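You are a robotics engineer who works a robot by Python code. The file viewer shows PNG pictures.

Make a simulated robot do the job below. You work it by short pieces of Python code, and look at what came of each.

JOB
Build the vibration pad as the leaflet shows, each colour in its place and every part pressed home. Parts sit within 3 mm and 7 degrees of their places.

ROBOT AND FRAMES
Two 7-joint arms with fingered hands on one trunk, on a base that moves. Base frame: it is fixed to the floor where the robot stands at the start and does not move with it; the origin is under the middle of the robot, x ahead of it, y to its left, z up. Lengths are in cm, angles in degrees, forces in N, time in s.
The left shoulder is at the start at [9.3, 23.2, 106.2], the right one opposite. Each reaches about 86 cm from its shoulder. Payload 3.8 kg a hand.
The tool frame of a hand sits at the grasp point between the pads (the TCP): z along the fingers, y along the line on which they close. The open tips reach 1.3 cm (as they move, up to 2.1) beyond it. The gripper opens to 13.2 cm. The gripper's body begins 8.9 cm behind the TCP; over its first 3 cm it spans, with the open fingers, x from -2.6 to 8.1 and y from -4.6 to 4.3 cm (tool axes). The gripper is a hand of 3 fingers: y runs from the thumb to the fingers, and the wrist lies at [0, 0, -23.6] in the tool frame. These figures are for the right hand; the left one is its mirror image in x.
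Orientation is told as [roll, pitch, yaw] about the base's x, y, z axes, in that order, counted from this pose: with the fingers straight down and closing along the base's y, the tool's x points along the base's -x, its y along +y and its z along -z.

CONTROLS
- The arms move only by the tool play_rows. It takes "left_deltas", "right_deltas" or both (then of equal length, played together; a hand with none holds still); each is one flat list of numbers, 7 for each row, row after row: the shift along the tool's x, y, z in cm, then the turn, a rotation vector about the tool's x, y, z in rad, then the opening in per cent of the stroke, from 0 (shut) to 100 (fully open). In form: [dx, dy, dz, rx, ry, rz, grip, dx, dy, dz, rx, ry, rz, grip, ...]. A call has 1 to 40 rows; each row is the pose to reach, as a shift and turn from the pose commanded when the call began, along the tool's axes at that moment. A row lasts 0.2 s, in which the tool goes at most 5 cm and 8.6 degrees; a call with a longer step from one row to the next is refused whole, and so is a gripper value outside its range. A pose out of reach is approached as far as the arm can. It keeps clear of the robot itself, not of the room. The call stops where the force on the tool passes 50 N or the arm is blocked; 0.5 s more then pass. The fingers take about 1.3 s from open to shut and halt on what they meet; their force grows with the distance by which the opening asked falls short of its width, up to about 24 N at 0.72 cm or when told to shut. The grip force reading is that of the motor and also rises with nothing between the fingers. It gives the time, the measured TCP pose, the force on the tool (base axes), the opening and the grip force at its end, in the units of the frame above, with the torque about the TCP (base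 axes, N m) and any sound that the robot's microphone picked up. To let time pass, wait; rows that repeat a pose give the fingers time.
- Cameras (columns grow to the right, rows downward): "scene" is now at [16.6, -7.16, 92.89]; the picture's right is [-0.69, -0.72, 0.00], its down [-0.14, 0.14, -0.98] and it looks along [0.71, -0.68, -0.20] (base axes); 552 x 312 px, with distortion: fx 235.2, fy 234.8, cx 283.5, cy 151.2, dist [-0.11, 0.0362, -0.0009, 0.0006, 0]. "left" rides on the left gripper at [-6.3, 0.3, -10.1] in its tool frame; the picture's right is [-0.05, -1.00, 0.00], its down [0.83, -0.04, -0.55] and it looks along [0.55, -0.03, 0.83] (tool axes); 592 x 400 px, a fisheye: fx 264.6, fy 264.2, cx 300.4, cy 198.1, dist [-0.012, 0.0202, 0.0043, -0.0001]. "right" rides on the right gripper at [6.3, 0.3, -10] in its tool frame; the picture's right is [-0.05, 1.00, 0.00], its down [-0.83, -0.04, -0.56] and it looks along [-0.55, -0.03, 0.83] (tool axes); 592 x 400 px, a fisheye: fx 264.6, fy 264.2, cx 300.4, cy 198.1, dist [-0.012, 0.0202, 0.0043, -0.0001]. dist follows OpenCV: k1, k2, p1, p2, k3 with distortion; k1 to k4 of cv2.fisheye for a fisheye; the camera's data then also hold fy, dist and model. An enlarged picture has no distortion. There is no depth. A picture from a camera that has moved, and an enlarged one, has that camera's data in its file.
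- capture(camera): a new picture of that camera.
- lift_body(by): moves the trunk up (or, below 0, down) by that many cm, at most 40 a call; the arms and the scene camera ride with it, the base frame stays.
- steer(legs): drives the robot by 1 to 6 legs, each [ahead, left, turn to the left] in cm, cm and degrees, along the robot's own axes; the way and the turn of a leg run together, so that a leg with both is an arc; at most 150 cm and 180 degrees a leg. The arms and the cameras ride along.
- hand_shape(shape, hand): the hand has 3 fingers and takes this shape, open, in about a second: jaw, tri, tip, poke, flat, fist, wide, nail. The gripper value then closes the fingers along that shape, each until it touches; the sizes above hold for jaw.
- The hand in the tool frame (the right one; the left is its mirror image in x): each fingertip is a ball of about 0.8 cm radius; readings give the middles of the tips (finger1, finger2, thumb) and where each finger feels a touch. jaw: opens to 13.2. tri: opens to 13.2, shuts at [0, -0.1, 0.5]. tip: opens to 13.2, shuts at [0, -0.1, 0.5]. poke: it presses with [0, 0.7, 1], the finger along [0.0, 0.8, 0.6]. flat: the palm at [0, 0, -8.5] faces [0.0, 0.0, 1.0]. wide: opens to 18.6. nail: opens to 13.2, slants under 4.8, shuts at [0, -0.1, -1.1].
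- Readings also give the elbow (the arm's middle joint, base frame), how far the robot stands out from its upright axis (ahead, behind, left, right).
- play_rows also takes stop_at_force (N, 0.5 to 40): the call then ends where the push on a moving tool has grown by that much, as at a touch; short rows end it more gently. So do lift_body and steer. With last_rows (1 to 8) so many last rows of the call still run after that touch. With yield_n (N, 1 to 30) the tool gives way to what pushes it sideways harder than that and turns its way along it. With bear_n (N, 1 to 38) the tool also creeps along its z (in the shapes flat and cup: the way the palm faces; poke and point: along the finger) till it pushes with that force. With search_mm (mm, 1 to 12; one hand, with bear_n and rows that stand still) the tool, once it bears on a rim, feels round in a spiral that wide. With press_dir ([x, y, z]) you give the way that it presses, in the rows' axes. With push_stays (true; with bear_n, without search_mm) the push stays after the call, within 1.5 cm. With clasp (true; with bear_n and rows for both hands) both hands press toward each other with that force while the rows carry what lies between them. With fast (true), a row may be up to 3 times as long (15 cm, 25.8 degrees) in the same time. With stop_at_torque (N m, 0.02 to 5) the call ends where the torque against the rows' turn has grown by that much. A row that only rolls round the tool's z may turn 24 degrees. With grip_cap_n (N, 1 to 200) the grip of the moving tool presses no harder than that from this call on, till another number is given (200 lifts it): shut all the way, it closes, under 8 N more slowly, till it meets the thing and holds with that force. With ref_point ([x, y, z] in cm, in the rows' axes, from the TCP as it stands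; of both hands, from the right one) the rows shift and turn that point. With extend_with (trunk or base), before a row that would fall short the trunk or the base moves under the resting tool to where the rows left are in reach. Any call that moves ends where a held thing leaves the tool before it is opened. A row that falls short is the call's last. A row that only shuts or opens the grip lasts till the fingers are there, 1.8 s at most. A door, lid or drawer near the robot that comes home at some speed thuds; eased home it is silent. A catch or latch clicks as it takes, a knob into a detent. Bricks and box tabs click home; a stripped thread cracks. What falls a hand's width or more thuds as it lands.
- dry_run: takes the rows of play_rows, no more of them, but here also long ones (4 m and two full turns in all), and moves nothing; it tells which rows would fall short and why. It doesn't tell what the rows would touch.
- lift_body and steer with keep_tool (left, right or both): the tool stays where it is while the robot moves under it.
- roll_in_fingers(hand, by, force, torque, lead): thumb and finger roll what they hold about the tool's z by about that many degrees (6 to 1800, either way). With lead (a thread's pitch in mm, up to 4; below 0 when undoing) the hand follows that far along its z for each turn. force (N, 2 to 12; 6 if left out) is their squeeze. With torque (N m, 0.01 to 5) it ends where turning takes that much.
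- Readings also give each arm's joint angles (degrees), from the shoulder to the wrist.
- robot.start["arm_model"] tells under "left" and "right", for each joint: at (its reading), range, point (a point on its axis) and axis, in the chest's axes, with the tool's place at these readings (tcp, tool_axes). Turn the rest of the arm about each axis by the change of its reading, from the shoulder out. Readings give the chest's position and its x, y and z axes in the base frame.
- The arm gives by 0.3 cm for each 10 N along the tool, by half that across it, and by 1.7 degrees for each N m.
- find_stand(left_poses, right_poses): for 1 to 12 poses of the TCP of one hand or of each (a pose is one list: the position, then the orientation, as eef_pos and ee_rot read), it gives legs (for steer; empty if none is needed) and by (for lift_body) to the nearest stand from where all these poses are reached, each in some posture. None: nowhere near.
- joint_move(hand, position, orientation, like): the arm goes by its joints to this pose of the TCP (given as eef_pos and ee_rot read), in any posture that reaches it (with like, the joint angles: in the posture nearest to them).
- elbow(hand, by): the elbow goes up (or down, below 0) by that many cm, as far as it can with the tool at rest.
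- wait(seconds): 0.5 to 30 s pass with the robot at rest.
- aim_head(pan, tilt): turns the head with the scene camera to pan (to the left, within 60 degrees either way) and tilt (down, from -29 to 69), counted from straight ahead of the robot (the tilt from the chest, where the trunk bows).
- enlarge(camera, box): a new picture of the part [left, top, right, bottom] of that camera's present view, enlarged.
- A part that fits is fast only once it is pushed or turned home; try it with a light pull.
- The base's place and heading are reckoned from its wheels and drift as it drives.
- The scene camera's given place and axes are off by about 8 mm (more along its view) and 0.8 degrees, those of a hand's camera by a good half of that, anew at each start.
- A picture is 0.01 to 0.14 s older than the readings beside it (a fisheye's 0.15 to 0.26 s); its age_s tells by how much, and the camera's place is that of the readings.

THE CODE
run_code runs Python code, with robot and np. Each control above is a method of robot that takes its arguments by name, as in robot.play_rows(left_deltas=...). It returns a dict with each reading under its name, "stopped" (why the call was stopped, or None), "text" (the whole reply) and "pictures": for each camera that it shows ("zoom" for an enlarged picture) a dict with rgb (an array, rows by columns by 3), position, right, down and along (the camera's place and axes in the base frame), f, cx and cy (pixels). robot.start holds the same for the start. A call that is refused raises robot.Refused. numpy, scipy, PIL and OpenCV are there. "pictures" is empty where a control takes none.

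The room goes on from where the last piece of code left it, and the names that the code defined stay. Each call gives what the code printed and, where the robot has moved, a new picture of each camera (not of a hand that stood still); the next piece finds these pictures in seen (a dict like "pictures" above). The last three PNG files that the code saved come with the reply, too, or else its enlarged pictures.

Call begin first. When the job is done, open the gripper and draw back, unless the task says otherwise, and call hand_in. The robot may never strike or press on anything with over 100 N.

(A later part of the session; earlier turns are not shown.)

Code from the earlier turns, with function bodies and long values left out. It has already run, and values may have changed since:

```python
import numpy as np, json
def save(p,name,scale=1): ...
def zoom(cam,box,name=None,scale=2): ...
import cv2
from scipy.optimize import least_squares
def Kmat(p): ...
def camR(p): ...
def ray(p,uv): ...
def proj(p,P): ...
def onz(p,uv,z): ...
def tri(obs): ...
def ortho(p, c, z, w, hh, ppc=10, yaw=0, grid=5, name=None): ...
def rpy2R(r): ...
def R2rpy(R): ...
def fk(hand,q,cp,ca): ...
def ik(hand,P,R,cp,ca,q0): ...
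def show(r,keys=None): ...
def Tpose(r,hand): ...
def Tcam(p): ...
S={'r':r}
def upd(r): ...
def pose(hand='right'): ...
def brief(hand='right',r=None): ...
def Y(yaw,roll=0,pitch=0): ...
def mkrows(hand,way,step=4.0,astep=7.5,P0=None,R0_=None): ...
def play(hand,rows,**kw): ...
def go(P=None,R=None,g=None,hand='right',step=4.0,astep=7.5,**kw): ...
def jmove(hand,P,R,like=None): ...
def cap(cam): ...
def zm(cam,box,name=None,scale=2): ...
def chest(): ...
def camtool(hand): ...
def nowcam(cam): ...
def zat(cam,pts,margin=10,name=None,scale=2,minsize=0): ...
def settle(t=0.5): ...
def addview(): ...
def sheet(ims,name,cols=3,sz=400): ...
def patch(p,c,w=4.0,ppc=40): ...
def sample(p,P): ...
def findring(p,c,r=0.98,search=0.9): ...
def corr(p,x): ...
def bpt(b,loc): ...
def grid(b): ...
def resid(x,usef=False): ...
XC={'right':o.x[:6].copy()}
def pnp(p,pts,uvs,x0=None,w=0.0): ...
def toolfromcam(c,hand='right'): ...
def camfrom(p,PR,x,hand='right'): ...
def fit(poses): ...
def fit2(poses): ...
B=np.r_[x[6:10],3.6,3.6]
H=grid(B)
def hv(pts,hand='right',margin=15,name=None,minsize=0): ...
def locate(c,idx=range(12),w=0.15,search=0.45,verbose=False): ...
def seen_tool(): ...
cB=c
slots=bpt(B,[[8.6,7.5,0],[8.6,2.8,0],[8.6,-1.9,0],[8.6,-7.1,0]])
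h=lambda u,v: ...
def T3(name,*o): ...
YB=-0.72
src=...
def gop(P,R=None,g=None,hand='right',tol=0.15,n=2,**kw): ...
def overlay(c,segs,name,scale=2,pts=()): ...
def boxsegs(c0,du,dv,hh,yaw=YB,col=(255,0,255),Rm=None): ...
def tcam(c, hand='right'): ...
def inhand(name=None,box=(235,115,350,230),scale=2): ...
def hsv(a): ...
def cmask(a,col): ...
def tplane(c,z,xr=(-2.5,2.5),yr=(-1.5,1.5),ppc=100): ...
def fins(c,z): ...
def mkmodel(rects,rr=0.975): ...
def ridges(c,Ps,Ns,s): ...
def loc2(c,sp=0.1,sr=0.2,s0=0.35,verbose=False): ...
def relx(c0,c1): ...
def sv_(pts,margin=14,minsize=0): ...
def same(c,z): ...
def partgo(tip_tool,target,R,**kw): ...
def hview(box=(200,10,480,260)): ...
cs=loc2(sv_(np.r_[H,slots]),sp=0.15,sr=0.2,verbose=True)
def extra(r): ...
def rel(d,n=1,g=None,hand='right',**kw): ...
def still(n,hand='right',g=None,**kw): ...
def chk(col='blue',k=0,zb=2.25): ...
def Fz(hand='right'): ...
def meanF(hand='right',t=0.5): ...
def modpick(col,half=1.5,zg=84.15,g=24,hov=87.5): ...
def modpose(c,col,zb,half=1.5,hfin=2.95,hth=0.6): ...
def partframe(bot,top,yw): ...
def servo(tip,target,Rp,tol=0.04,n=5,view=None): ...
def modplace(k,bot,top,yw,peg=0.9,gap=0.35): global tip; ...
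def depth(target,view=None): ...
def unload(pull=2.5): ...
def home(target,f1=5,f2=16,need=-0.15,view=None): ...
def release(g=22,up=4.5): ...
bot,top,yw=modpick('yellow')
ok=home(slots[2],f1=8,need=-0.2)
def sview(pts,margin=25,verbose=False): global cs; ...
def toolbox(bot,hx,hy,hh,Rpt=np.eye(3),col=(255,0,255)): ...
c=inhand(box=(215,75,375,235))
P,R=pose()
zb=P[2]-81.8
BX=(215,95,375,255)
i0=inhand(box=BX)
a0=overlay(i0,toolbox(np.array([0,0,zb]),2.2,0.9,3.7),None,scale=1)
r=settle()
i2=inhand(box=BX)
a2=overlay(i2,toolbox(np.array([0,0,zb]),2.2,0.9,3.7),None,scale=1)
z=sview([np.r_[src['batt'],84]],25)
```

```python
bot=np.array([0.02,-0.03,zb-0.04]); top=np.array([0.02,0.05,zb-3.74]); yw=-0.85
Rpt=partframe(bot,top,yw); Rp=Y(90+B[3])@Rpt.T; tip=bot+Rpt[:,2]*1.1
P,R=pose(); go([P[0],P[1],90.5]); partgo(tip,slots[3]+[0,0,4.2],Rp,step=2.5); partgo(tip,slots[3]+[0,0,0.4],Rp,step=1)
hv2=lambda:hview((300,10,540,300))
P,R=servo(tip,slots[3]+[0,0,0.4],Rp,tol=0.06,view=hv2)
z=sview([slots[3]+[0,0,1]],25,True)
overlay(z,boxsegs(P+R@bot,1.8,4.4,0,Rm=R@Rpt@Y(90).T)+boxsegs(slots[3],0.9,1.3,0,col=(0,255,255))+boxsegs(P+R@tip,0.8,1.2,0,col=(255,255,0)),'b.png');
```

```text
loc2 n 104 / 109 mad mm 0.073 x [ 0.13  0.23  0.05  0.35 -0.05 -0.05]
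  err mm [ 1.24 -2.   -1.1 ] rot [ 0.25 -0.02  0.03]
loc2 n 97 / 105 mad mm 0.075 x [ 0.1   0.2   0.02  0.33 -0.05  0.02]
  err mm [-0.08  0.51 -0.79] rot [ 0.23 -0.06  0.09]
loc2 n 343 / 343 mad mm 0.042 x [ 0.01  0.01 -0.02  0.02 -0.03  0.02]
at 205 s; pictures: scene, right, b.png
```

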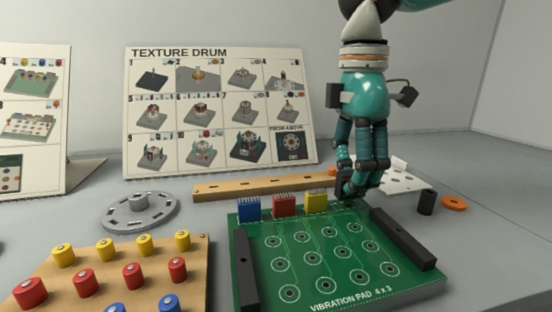

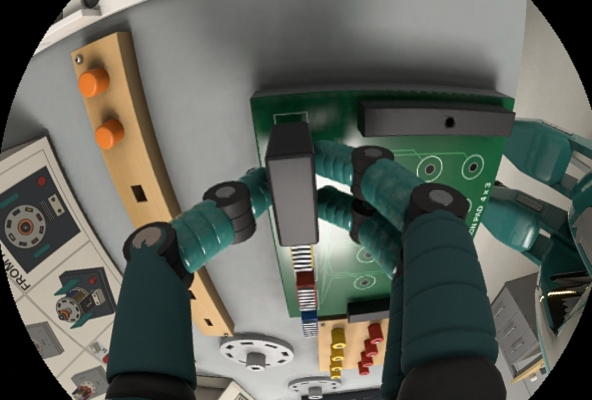

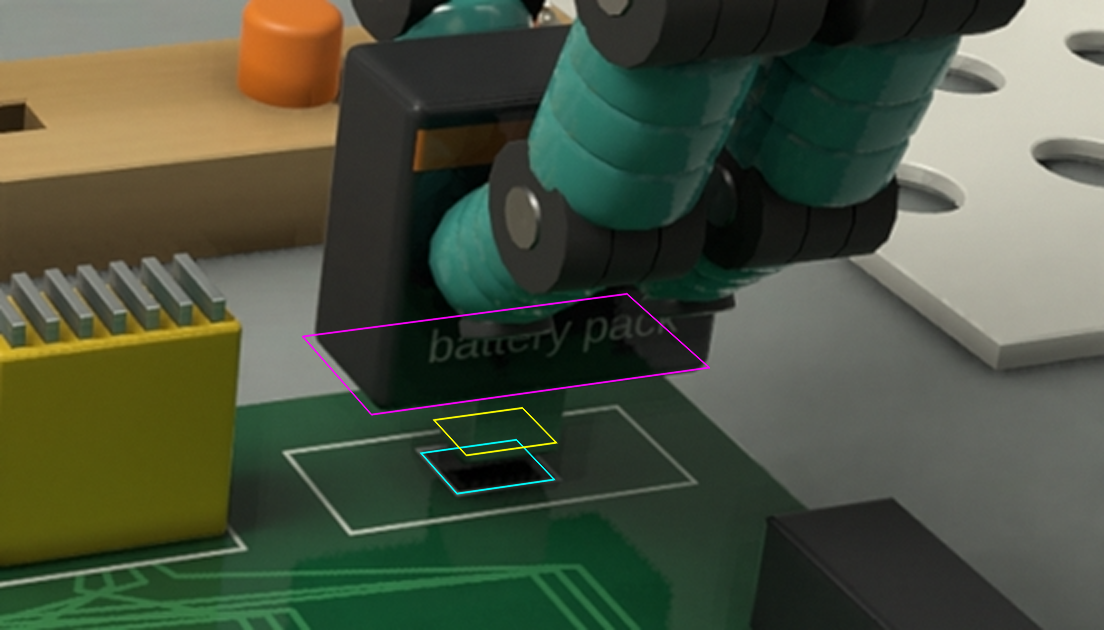

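```python
P,R=servo(tip,slots[3]+[0,0.04,0.4],Rp,tol=0.05,view=hv2)
ok=home(slots[3],f1=8,need=-0.2,view=hv2); print(ok)
z=sview([slots[3]+[0,0,1]],25); overlay(z,boxsegs(slots[3],1.8,4.4,0),'b.png',scale=1.5);
```

```text
loc2 n 101 / 105 mad mm 0.069 x [ 0.1   0.21  0.02  0.37 -0.05 -0.01]
  err mm [-0.03  0.84 -0.84] rot [ 0.27 -0.04  0.06]
loc2 n 99 / 107 mad mm 0.067 x [ 0.16  0.21  0.    0.27 -0.01  0.04]
  err mm [-0.16  0.26 -0.36] rot [ 0.17 -0.1   0.08]
right P [ 70.68 -34.4   85.59] rpy [ 1.3 -0.1 88.4] F [-1.2 -0.2  5.3] Tq [-0.03  0.04  0.  ] open 1.43 gf 23.9 stopped None
   > right_mean force: [-0.49, -0.12, 1.93] | right_touch: [[1.08, 0.96, 0.56], [-1.19, 1.03, 0.35], [-0.02, -0.83, 0.41]]
loc2 n 106 / 108 mad mm 0.065 x [ 0.11  0.2   0.01  0.36 -0.09 -0.05]
  tip-target [ 0.02  0.06 -0.42] rpy [ 1.2  0.3 88.4]
right P [ 70.65 -34.46  84.83] rpy [ 1.2 -0.2 88.4] F [-0.3  0.3 15.2] Tq [-0.02  0.    0.01] open 1.48 gf 24.4 stopped None
   > right_mean force: [-1.08, 0.0, 11.88] | right_touch: [[1.16, 1.02, 0.52], [-1.23, 0.96, 0.44], [-0.02, -0.82, 0.27]] | heard: snap
loc2 n 105 / 111 mad mm 0.07 x [ 0.11  0.32  0.01  0.4  -0.15 -0.08]
  tip-target [ 0.02  0.09 -1.11] rpy [ 1.1  0.2 88.4]
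True
at 210 s; pictures: scene, right, b.png
```

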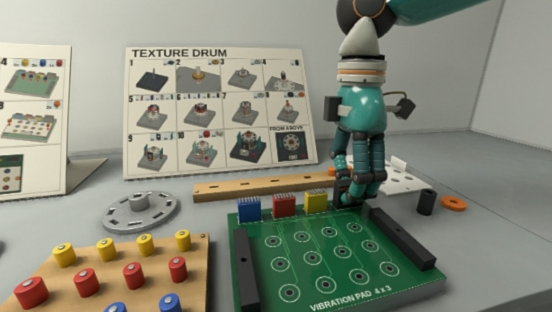

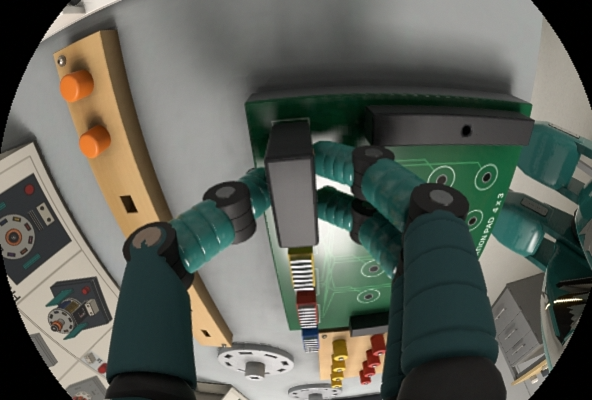

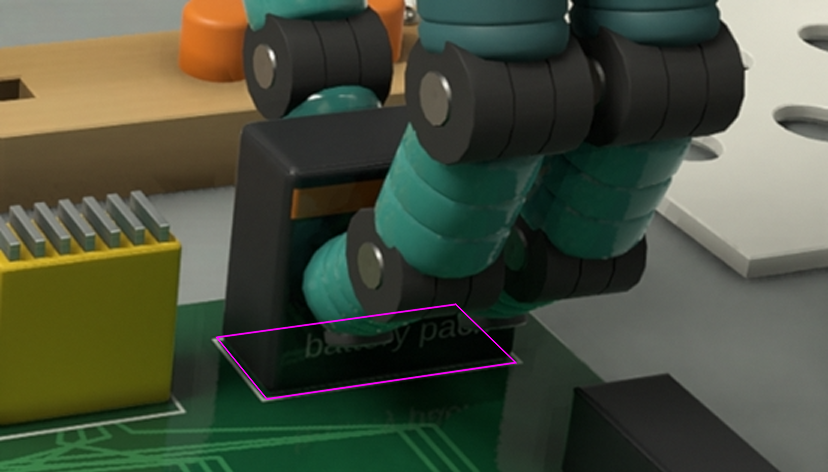

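```python
release(g=26,up=5.5)
z=sview([slots[3]+[0,0,1.8]],28); overlay(z,boxsegs(slots[3],1.8,4.4,3.7),'c.png',scale=1.5);
rack0=np.array([[67.7-4.5*i,2.0-4.4*j,83.8] for i in range(3) for j in range(4)])
go([64,-14,92],Y(90),g=100,step=3); settle(); brief()
r1=hv(np.r_[rack0,H[[0,4,8]]],margin=25); save(r1,'a.png',2)
go([64,-6,93],Y(180),g=100,step=3); settle(); brief(); print(S['r']['right_joint angles'])
r2=hv(rack0,margin=25); save(r2,'b.png',2)
```

```text
F [-1.32 -0.78 14.91] z 84.83
   F [-0.37  0.91  4.36] z 85.03
   F [ 0.7   2.52 -0.26] z 85.06
   F [ 1.11  2.86 -0.45] z 85.06
   F [ 1.2   3.08 -2.13] z 85.07
holds True
   > right_mean force: [0.04, 0.43, 0.15]
right P [ 70.72 -34.38  90.43] rpy [ 1.3 -0.1 88.4] F [ 0.4 -0.3 -0.8] Tq [ 0.01 -0.01 -0.02] open 3.48 gf 0.0 stopped None
right P [ 63.79 -14.22  92.11] rpy [ 0.2  0.4 90.2] F [-0.7  0.  -0.8] Tq [ 0.    0.02 -0.01] open 13.07 gf 0.1 stopped None
right P [63.94 -5.88 93.04] rpy [  0.   -0.1 180. ] F [0.3 0.4 0.4] Tq [-0.02  0.04 -0.01] open 13.07 gf 0.0 stopped None
[116.4, 27.5, -81.0, 94.6, -81.3, 83.4, 1.2]
at 225 s; pictures: scene, right, c.png, a.png, b.png
```

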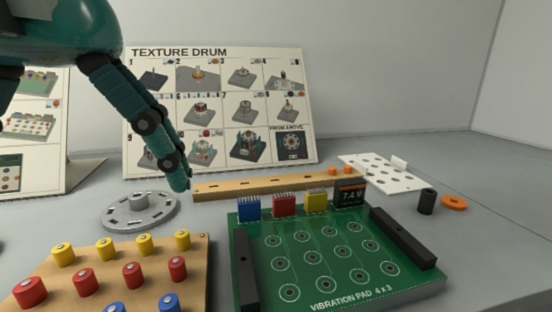

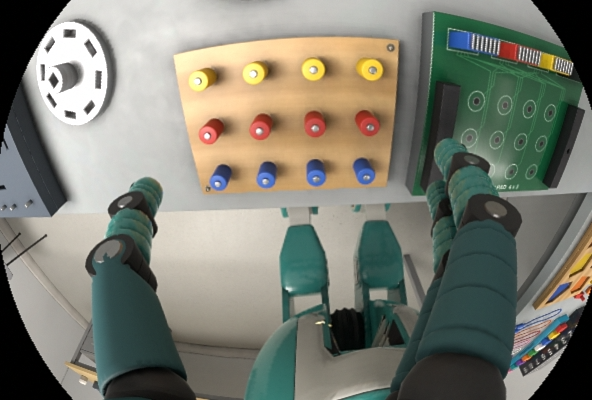

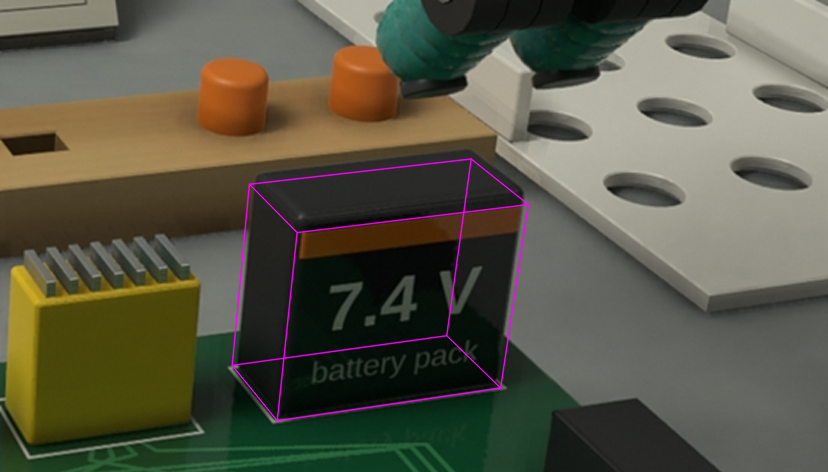

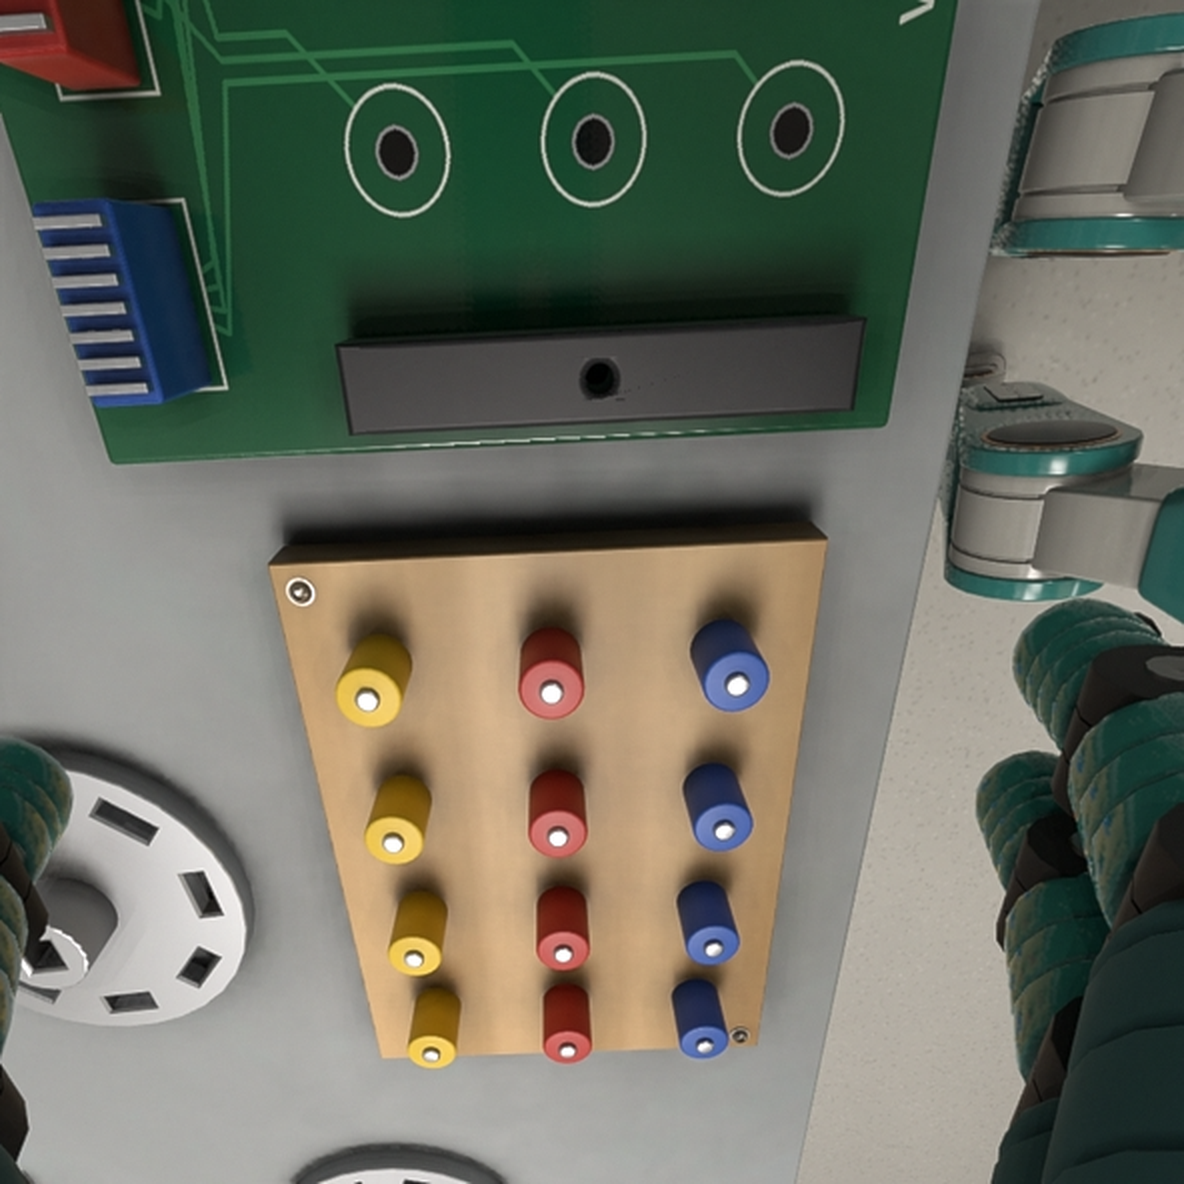

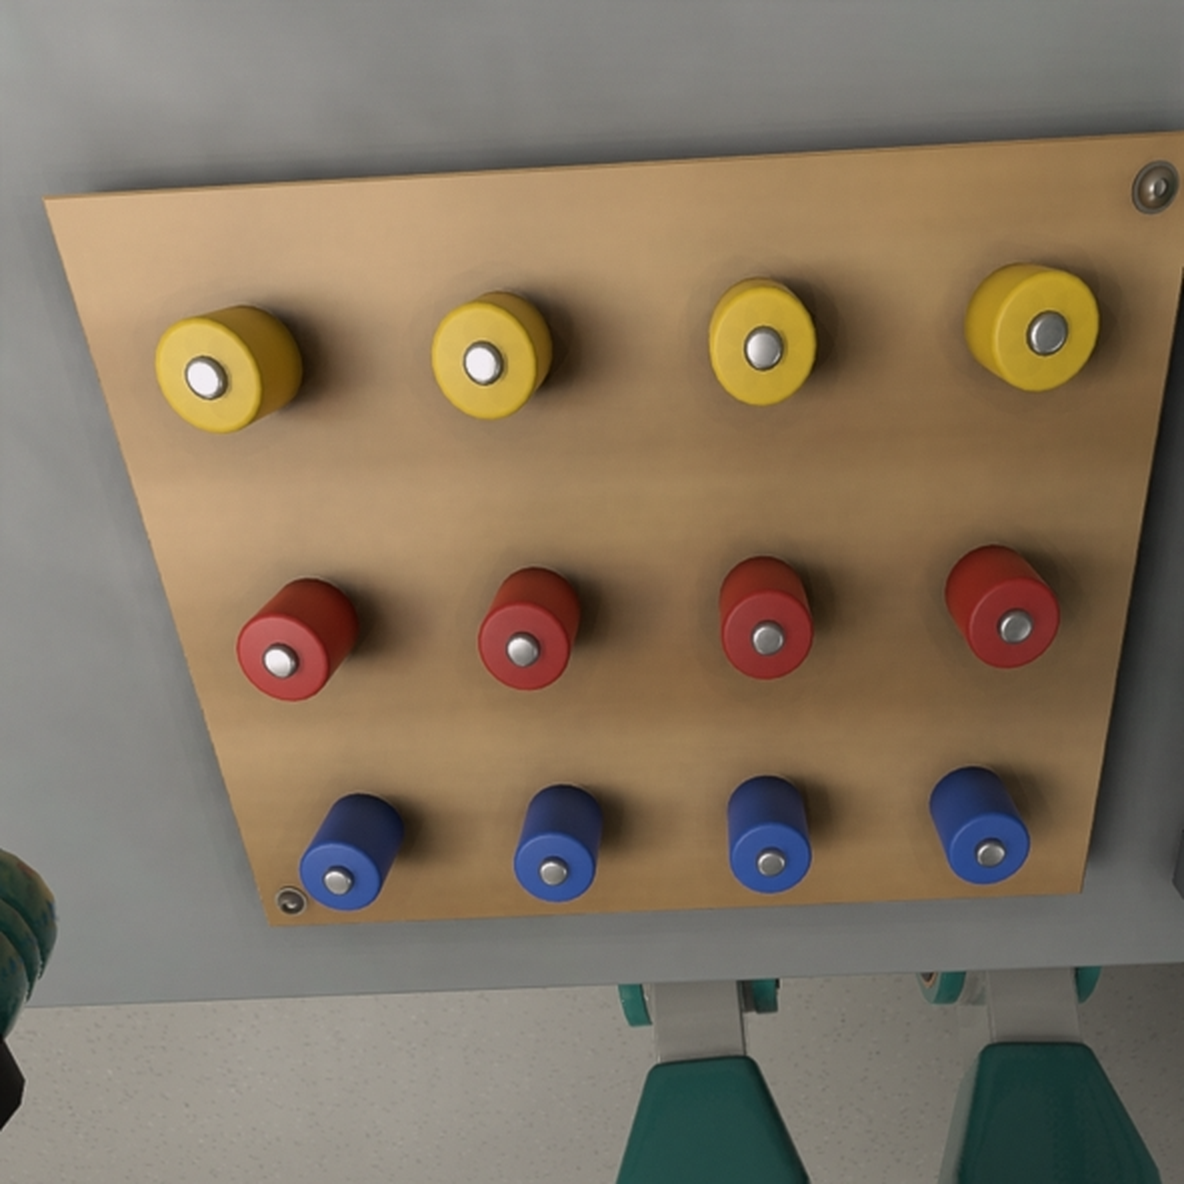

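```python
A=[(431,1054),(414,959),(393,843),(367,700),(568,1051),(563,954),(557,836),(551,692),(705,1045),(713,948),(724,830),(737,684)]
Bq=[(205,378),(483,363),(764,348),(1048,333),(280,661),(522,650),(768,638),(1016,627),(338,881),(553,872),(771,863),(991,854)]
rack=np.array([T3(str(i),(r1,a),(r2,b)) for i,(a,b) in enumerate(zip(A,Bq))])
T3('screw',(r1,(300,591)),(r2,(1157,187)));T3('corner',(r1,(827,539)),(r2,(1081,892)));T3('corner',(r1,(381,1056)),(r2,(45,199)))
print('dia',np.linalg.norm(onz(r2,h(710,345),83.8)-onz(r2,h(817,340),83.8)))
r1b=loc2(r1,verbose=True)
uvB=proj(cB,[[61.4,-17.25,82.26]])[0]; 
print('rail hole L',tri([(r1b,h(600,377)),(cB,proj(cB,[[64+(450-569)/45,-27+(585-147)/45,B[2]]])[0])]))
print('rail corner',tri([(r1b,h(337,347)),(cB,proj(cB,[[64+(450-328)/45,-27+(585-187)/45,B[2]]])[0])]))
go([62,-20,92],Y(180),g=13,step=3); settle(); brief(); print(S['r']['right_fingertips'])
P,R=pose(); z=sview([P+[0,0,2]],60,True)
# side view rectified onto the tool's y-z plane
ys=np.arange(-7,7,1/80); zz=np.arange(-6,2,1/80); Pp=P+ys[None,:,None]*R[:,1]+zz[:,None,None]*R[:,2]
im=np.nan_to_num(sample(z,Pp)).astype(np.uint8).copy()
for y in range(-6,7):
    for q in range(-5,2): cv2.drawMarker(im,(int((y+7)*80),int((q+6)*80)),(255,0,255) if (y,q)!=(0,0) else (255,255,0),cv2.MARKER_CROSS,8,1)
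save(im,'a.png')
```

```text
0 [68.02  1.   83.59] [0.06 0.06]
1 [67.96 -3.2  83.56] [0.06 0.06]
2 [67.91 -7.42 83.51] [0.06 0.06]
3 [ 67.86 -11.66  83.5 ] [0.06 0.06]
4 [63.6   1.06 83.66] [0.03 0.03]
5 [63.54 -3.13 83.59] [0.06 0.06]
6 [63.49 -7.37 83.53] [0.08 0.08]
7 [ 63.43 -11.61  83.54] [0.08 0.08]
8 [59.16  1.14 83.61] [0.05 0.05]
9 [59.11 -3.07 83.59] [0.07 0.07]
10 [59.04 -7.31 83.57] [0.08 0.08]
11 [ 58.99 -11.56  83.58] [0.09 0.09]
screw [ 69.52 -13.7   81.38] [0.06 0.06]
corner [ 56.6  -14.21  81.4 ] [0.09 0.09]
corner [70.4   3.55 81.43] [0.08 0.08]
dia 1.573878820626541
loc2 n 86 / 86 mad mm 0.016 x [ 0.04  0.21 -0.05 -0.12  0.04  0.05]
rail hole L (array([ 62.15, -18.08,  83.74]), [np.float64(0.01497635573951039), np.float64(0.01497635573950869)])
rail corner (array([ 67.1 , -18.88,  83.72]), [np.float64(0.0013975395637596821), np.float64(0.0013975395637585285)])
right P [ 62.24 -19.82  92.01] rpy [ -0.2   0.1 179.9] F [ 0.1  0.4 -0.7] Tq [ 0.01 -0.02  0.  ] open 2.21 gf 1.2 stopped None
[[1.23, 1.71, 0.55], [-1.14, 1.69, 0.51], [-0.02, -2.24, 0.45]]
loc2 n 334 / 334 mad mm 0.043 x [ 0.    0.   -0.01  0.01 -0.01  0.01]
at 227 s; pictures: scene, right, a.png
```

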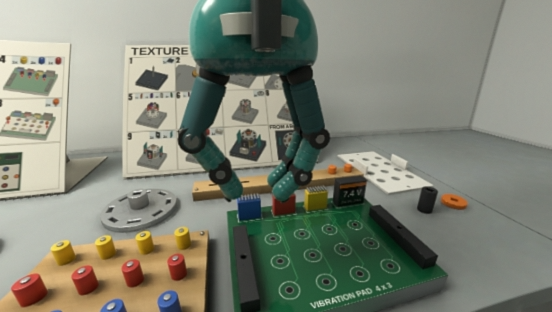

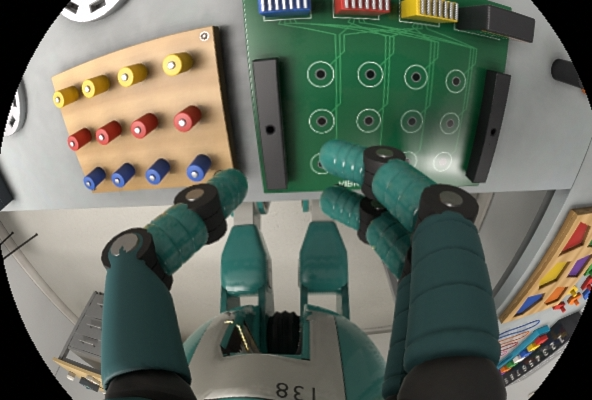

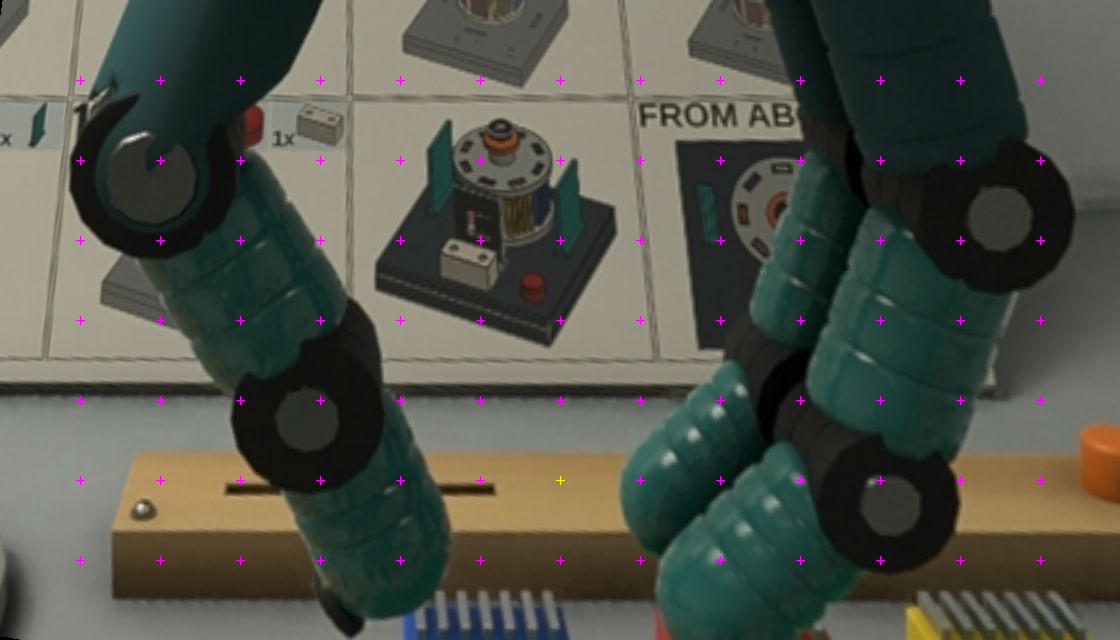

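```python
ZR=81.45; MR=0.775; MH=2.0
def cmask(a,col):
    q=hsv(a); hu,s_,v=q[...,0],q[...,1],q[...,2]
    if col=='blue': return (hu>104)&(hu<130)&(s_>70)
    if col=='red': return ((hu<8)|(hu>168))&(s_>80)
    if col=='yellow': return (hu>19)&(hu<34)&(s_>150)
    if col=='orange': return (hu>4)&(hu<15)&(s_>150)
def fmask(a):
    q=hsv(a); return ((q[...,0]>62)&(q[...,0]<104)&(q[...,1]>40))
TH_=np.linspace(0,2*np.pi,60,endpoint=False)
def circ(cen,ax,r):
    e1=np.cross(ax,[0,1,0]); e1/=np.linalg.norm(e1); e2=np.cross(ax,e1)
    return cen+r*(np.cos(TH_)[:,None]*e1+np.sin(TH_)[:,None]*e2)
from scipy.spatial import ConvexHull
def hulld(c,bot,top,r,pts,bev=0.05):
    ax=(bot-top)/np.linalg.norm(bot-top)
    Q=np.r_[circ(bot,ax,r-bev),circ(bot-ax*bev,ax,r),circ(top+ax*bev,ax,r),circ(top,ax,r-bev)]
    eq=ConvexHull(proj(c,Q)).equations; return (pts@eq[:,:2].T+eq[:,2]).max(1)
def cylfit(c,col,zb,r=None,hh=None,guess=(0,0.25),upright=False,freez=False,freer=False):
    r=r or MR; hh=hh or MH; a=np.asarray(c['rgb']); m=cv2.morphologyEx(cmask(cv2.GaussianBlur(a,(0,0),1),col).astype(np.uint8),cv2.MORPH_OPEN,np.ones((5,5),np.uint8))
    n,lab,st,ce=cv2.connectedComponentsWithStats(m); g0=proj(c,[[guess[0],guess[1],zb-hh*0.6]])[0]
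    cand=[i for i in range(1,n) if st[i,4]>2500]; i=min(cand,key=lambda i:np.linalg.norm(ce[i]-g0))
    cn=max(cv2.findContours((lab==i).astype(np.uint8),cv2.RETR_EXTERNAL,cv2.CHAIN_APPROX_NONE)[0],key=len)[:,0,:]
    fm=cv2.dilate(cv2.morphologyEx(fmask(a).astype(np.uint8),cv2.MORPH_OPEN,np.ones((5,5),np.uint8)),np.ones((17,17),np.uint8)); pts=cn[fm[cn[:,1],cn[:,0]]==0].astype(float)[::2]
    def un(x):
        z=zb+(x[4] if freez else 0); b=np.array([x[0],x[1],z]); t=np.array([x[0],x[1],z-hh]) if upright else np.array([x[2],x[3],z-hh]); return b,t,r+(x[5] if freer else 0)
    def f(x):
        b,t,rr=un(x); return np.r_[hulld(c,b,t,rr,pts)+0.5,0.5*(x[2:4]-x[:2]),x[4:]*0.5]
    c0=onz(c,ce[i],zb-hh/2)[0]; o=least_squares(f,np.r_[c0[:2],c0[:2],0,0],loss='soft_l1',f_scale=2.0,diff_step=1e-3,x_scale=0.1); o=least_squares(f,o.x,loss='cauchy',f_scale=1.0,x_scale=0.1)
    b,t,rr=un(o.x); e=np.abs(o.fun[:-4]); ax=(b-t)/np.linalg.norm(b-t)
    im=overlay(c,[(np.r_[q,q[:1]],(255,255,255)) for q in(circ(b,ax,rr),circ(t,ax,rr))],None,scale=1,pts=[(t-ax*0.12,(255,0,255))])
    for p_ in pts[::3].astype(int): im[p_[1],p_[0]]=(0,255,0)
    print('  cyl bot',b,'top',t,'r %.3f'%rr,'n',len(pts),'inl',(e<1.5).sum(),'med px %.2f'%np.median(e)); return b,t,im
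P,R=pose(); go(np.r_[rack[7,:2],90],Y(165),g=15,step=3); still(2)
Rk=Y(165); gy=np.array([0,0.25,0])
go(np.r_[rack[7,:2],85.6]-Rk@gy,Rk,step=1.5); settle(); brief(); print(S['r']['right_fingertips'])
P,R=pose(); MB=(250,115,345,210); c=inhand(box=MB)
b,t,im=cylfit(c,'red',P[2]-ZR,upright=True,freer=True); b2,t2,im2=cylfit(c,'red',P[2]-ZR,freer=True); sheet([im,im2],'a.png',2,592)
```

```text
right P [ 63.44 -11.47  85.52] rpy [  0.1  -0.1 164.7] F [ 0.1  0.4 -0.1] Tq [ 0.   -0.06  0.  ] open 2.0 gf 0.1 stopped None
[[1.23, 1.76, 0.52], [-1.23, 1.78, 0.44], [-0.05, -1.82, 0.4]]
  cyl bot [ 0.09 -0.04  4.07] top [ 0.09 -0.04  2.07] r 0.796 n 350 inl 202 med px 1.05
  cyl bot [ 0.17 -0.03  4.07] top [ 0.05 -0.05  2.07] r 0.784 n 350 inl 287 med px 0.52
at 230 s; pictures: scene, right, a.png
```

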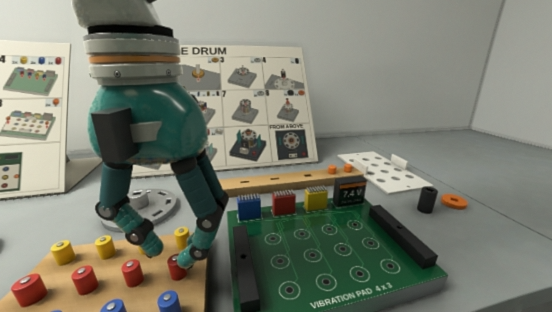

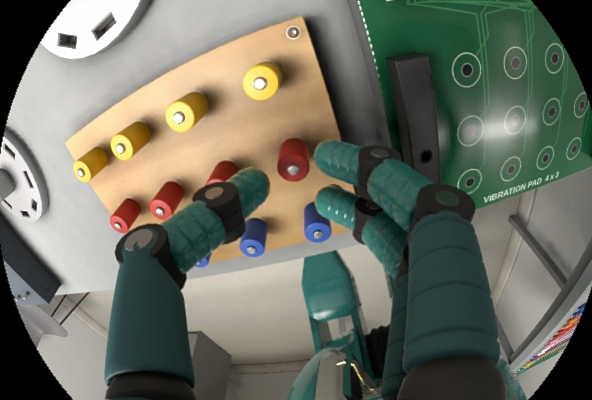

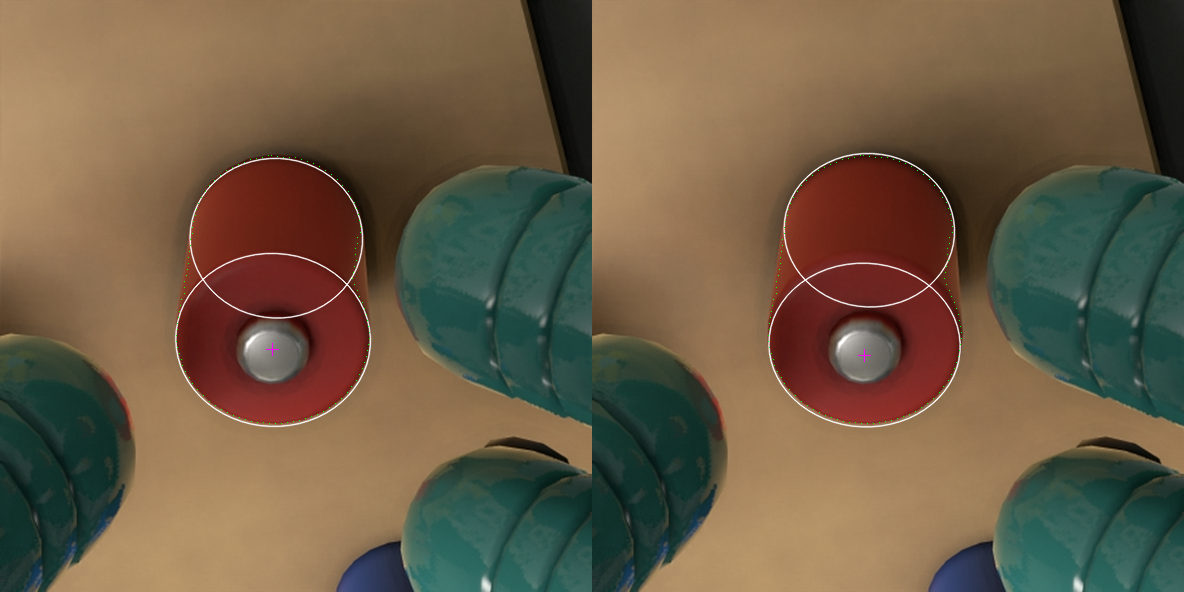

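```python
z=sview([np.r_[rack[6,:2],82.5],np.r_[rack[7,:2],82.5]],22,True)
segs=[]
for k in (6,7):
    for zz,col in((81.3,(255,255,255)),(83.5,(0,255,255))):
        q=circ(np.r_[rack[k,:2],zz],np.array([0,0,1.]),0.8); segs.append((np.r_[q,q[:1]],col))
overlay(z,segs,'a.png');
print(tri([(z,h(0,0)),(r2,h(768,638))])[0]*0, (proj(z,rack[[6,7]])+.25)*2)
```

```text
loc2 n 334 / 335 mad mm 0.044 x [ 0.    0.   -0.01  0.01 -0.01  0.01]
[ 0. -0.  0.] [[137.74 377.22]
 [684.32 282.39]]
at 230 s; pictures: a.png
```

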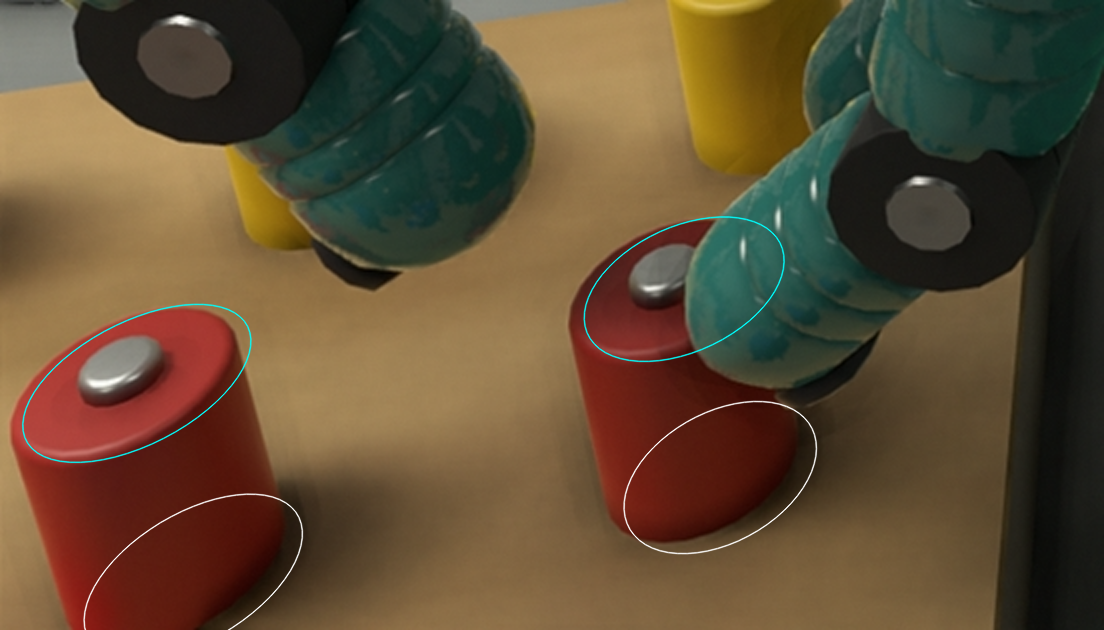

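```python
ZR=81.38; MH=2.2; MR=0.795; ZG=83.4; MB=(245,125,345,225)
def center_on(col,zbase,zt,c,r=None,hh=None,gy=gy,**kw):
    P,R=pose(); b,t,im=cylfit(c,col,P[2]-zbase,r=r,hh=hh); m=(b+t)/2; d=R@(m-gy); return d[:2],b,t,im
d,b,t,im=center_on('red',ZR,ZG,c); print(d)
P,R=pose(); go([P[0]+d[0],P[1]+d[1],P[2]]); P,R=pose(); r=rel([0,0,ZG-P[2]],n=4,stop_at_force=4); settle(); brief(); extra(r)
d,b0,t0,im0=center_on('red',ZR,ZG,inhand(box=MB)); print(d); save(im0,'a.png')
```

```text
cyl bot [ 0.1  -0.03  4.14] top [ 0.19 -0.03  1.94] r 0.795 n 350 inl 269 med px 0.63
[0.21 0.23]
right P [ 63.71 -11.34  83.45] rpy [  0.1  -0.1 164.7] F [ 0.8 -0.2 -0.4] Tq [-0.    0.01 -0.02] open 2.0 gf 0.0 stopped None
  cyl bot [-0.1   0.16  2.07] top [-0.    0.16 -0.13] r 0.795 n 409 inl 270 med px 0.69
[-0.03  0.1 ]
at 232 s; pictures: scene, right, a.png
```

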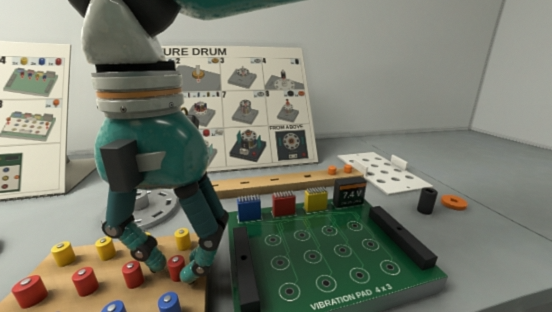

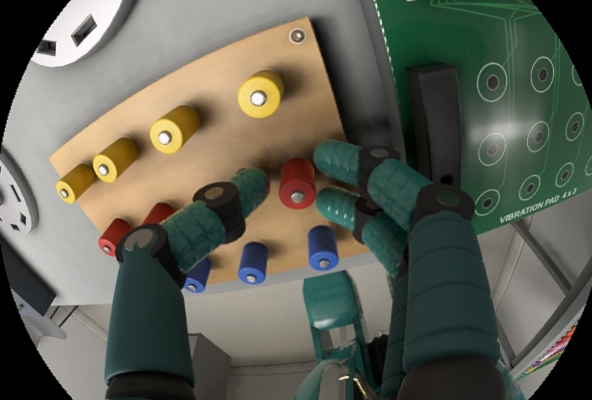

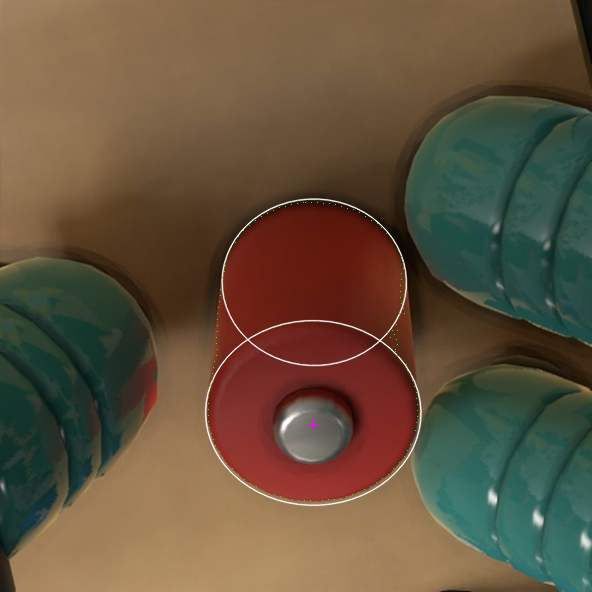

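```python
ZR=81.42; MH=2.1
P,R=pose(); zb=P[2]-ZR
b0,t0,im0=cylfit(inhand(box=MB),'red',zb)
r=go(g=0,grip_cap_n=20); r=settle(); brief(); extra(r); print(r['right_fingertips'])
b1,t1,im1=cylfit(inhand(box=MB),'red',zb)
r=rel([0,0,2.0],n=7,stop_at_force=12); r=settle(); brief(); extra(r)
b2,t2,im2=cylfit(inhand(box=MB),'red',zb)
sheet([im0,im1,im2],'a.png',3,400)
P,R=pose(); z=sview([P+[0,0,-1]],40); save(z,'b.png',2)
```

```text
cyl bot [-0.07  0.16  2.03] top [-0.07  0.15 -0.07] r 0.795 n 416 inl 299 med px 0.66
right P [ 63.7  -11.35  83.46] rpy [  0.1  -0.2 164.7] F [-0.   0.3 -0.9] Tq [-0.05 -0.   -0.01] open 0.68 gf 15.6 stopped None
   > right_mean force: [-0.33, -0.25, -0.03] | right_touch: [[0.6, 0.39, 0.35], [-0.74, 0.75, 0.48], [-0.13, -0.64, 0.25]]
[[1.23, 0.55, 0.29], [-1.11, 1.09, 0.53], [0.06, -1.19, 0.32]]
  cyl bot [-0.01  0.11  2.03] top [-0.21  0.16 -0.07] r 0.795 n 166 inl 104 med px 0.72
right P [ 63.66 -11.26  85.45] rpy [  0.1  -0.1 164.7] F [1.1 0.5 0.5] Tq [-0.02 -0.02  0.  ] open 0.56 gf 19.7 stopped None
   > right_mean force: [0.2, -0.28, -0.08] | right_touch: [[0.69, 0.28, 0.43], [-0.82, 0.74, 0.48], [-0.07, -0.6, 0.24]]
  cyl bot [-0.18  0.1   2.03] top [-0.11  0.2  -0.07] r 0.795 n 157 inl 98 med px 0.68
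at 236 s; pictures: scene, right, a.png, b.png
```

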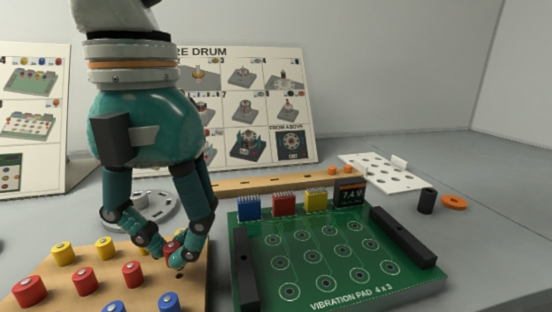

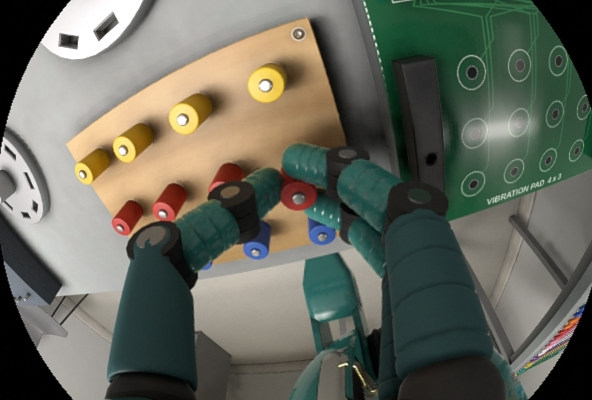

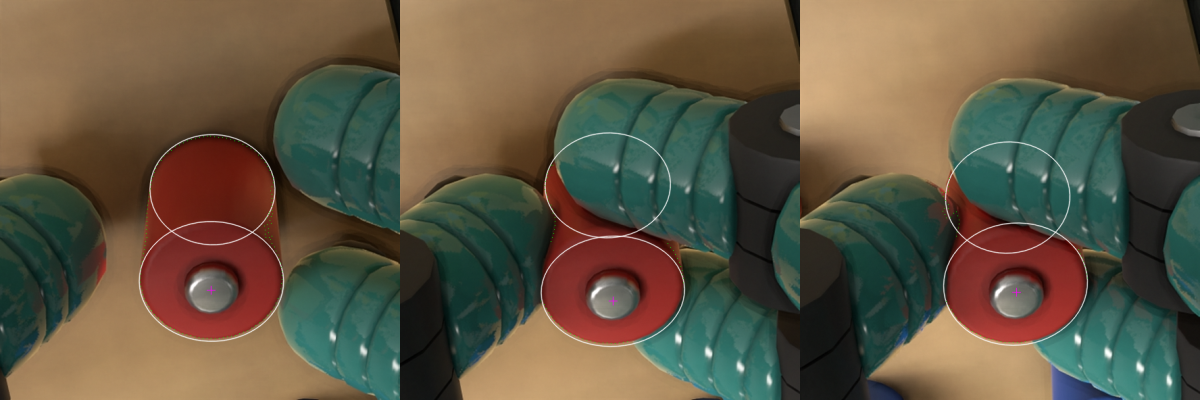

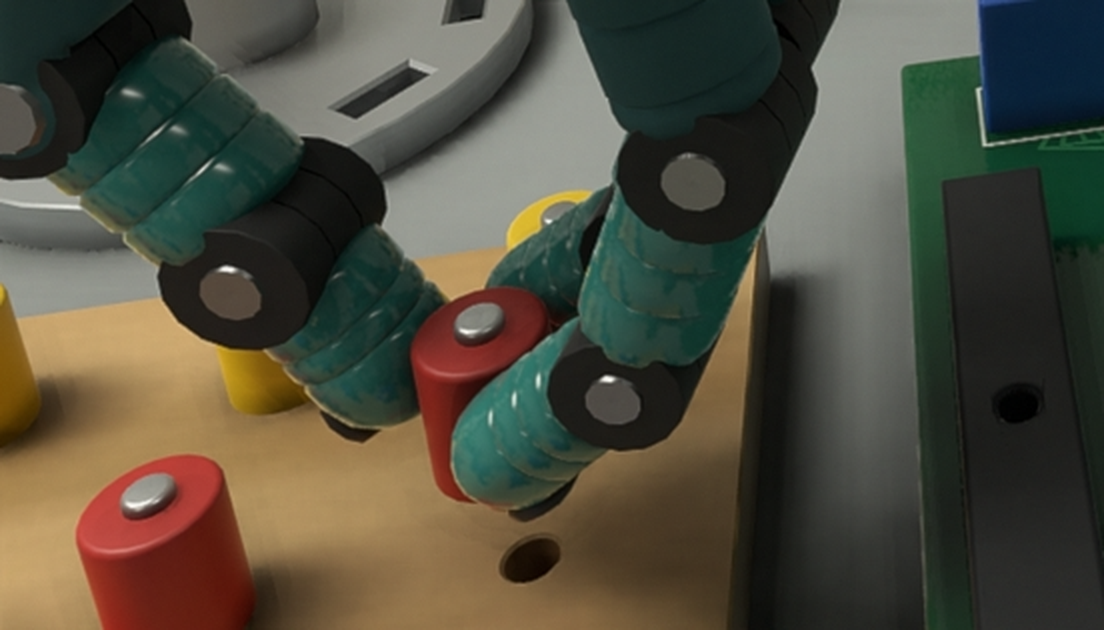

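```python
def hloc(box=(130,10,480,300),verbose=False):
    z=zm('right',box); return loc2(camfrom(z,pose(),XC['right']),verbose=verbose)
def incam(cam,P,R):
    q=dict(cam); q['position']=R.T@(cam['position']-P)
    for k in('right','down','along'): q[k]=R.T@cam[k]
    return q
rel([0,0,4],n=2); insp=[]
for yw_,box in ((170,(180,10,440,200)),(260,(150,10,450,200)),(90,(180,10,440,200))):
    go([61,-26,95],Y(yw_),step=3); settle(); c=hloc(box,True); P,R=toolfromcam(c); print(P,pose()[0])
    z=sview([P+R@[0,0,1.2]],28,True); insp.append(incam(z,P,R))
ims=[]
for q in insp:
    ax=(b2-t2)/np.linalg.norm(b2-t2)
    ims.append(overlay(q,[(np.r_[k,k[:1]],(255,255,255)) for k in(circ(b2,ax,MR),circ(t2,ax,MR),circ(b2+0.7*ax,ax,0.27))],None,scale=1))
for im,nm in zip(ims,'abc'): save(im,nm+'.png',1.6)
```

```text
loc2 n 327 / 328 mad mm 0.032 x [ 0.11  0.15 -0.02  0.22  0.03  0.04]
[ 60.87 -26.04  95.01] [ 60.97 -25.95  94.93]
loc2 n 332 / 332 mad mm 0.045 x [ 0.01  0.   -0.01  0.02 -0.01  0.01]
loc2 n 248 / 248 mad mm 0.039 x [ 0.12  0.16 -0.01  0.33 -0.18 -0.11]
[ 61.05 -26.14  95.1 ] [ 60.98 -26.05  95.04]
loc2 n 332 / 332 mad mm 0.042 x [ 0.01  0.01 -0.02  0.02 -0.02  0.01]
loc2 n 300 / 300 mad mm 0.034 x [ 0.09  0.11 -0.08  0.51  0.03  0.05]
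[ 60.94 -25.91  95.15] [ 61.03 -25.88  95.08]
loc2 n 334 / 334 mad mm 0.043 x [ 0.01  0.   -0.02  0.02 -0.02  0.01]
at 248 s; pictures: scene, right, a.png, b.png, c.png
```

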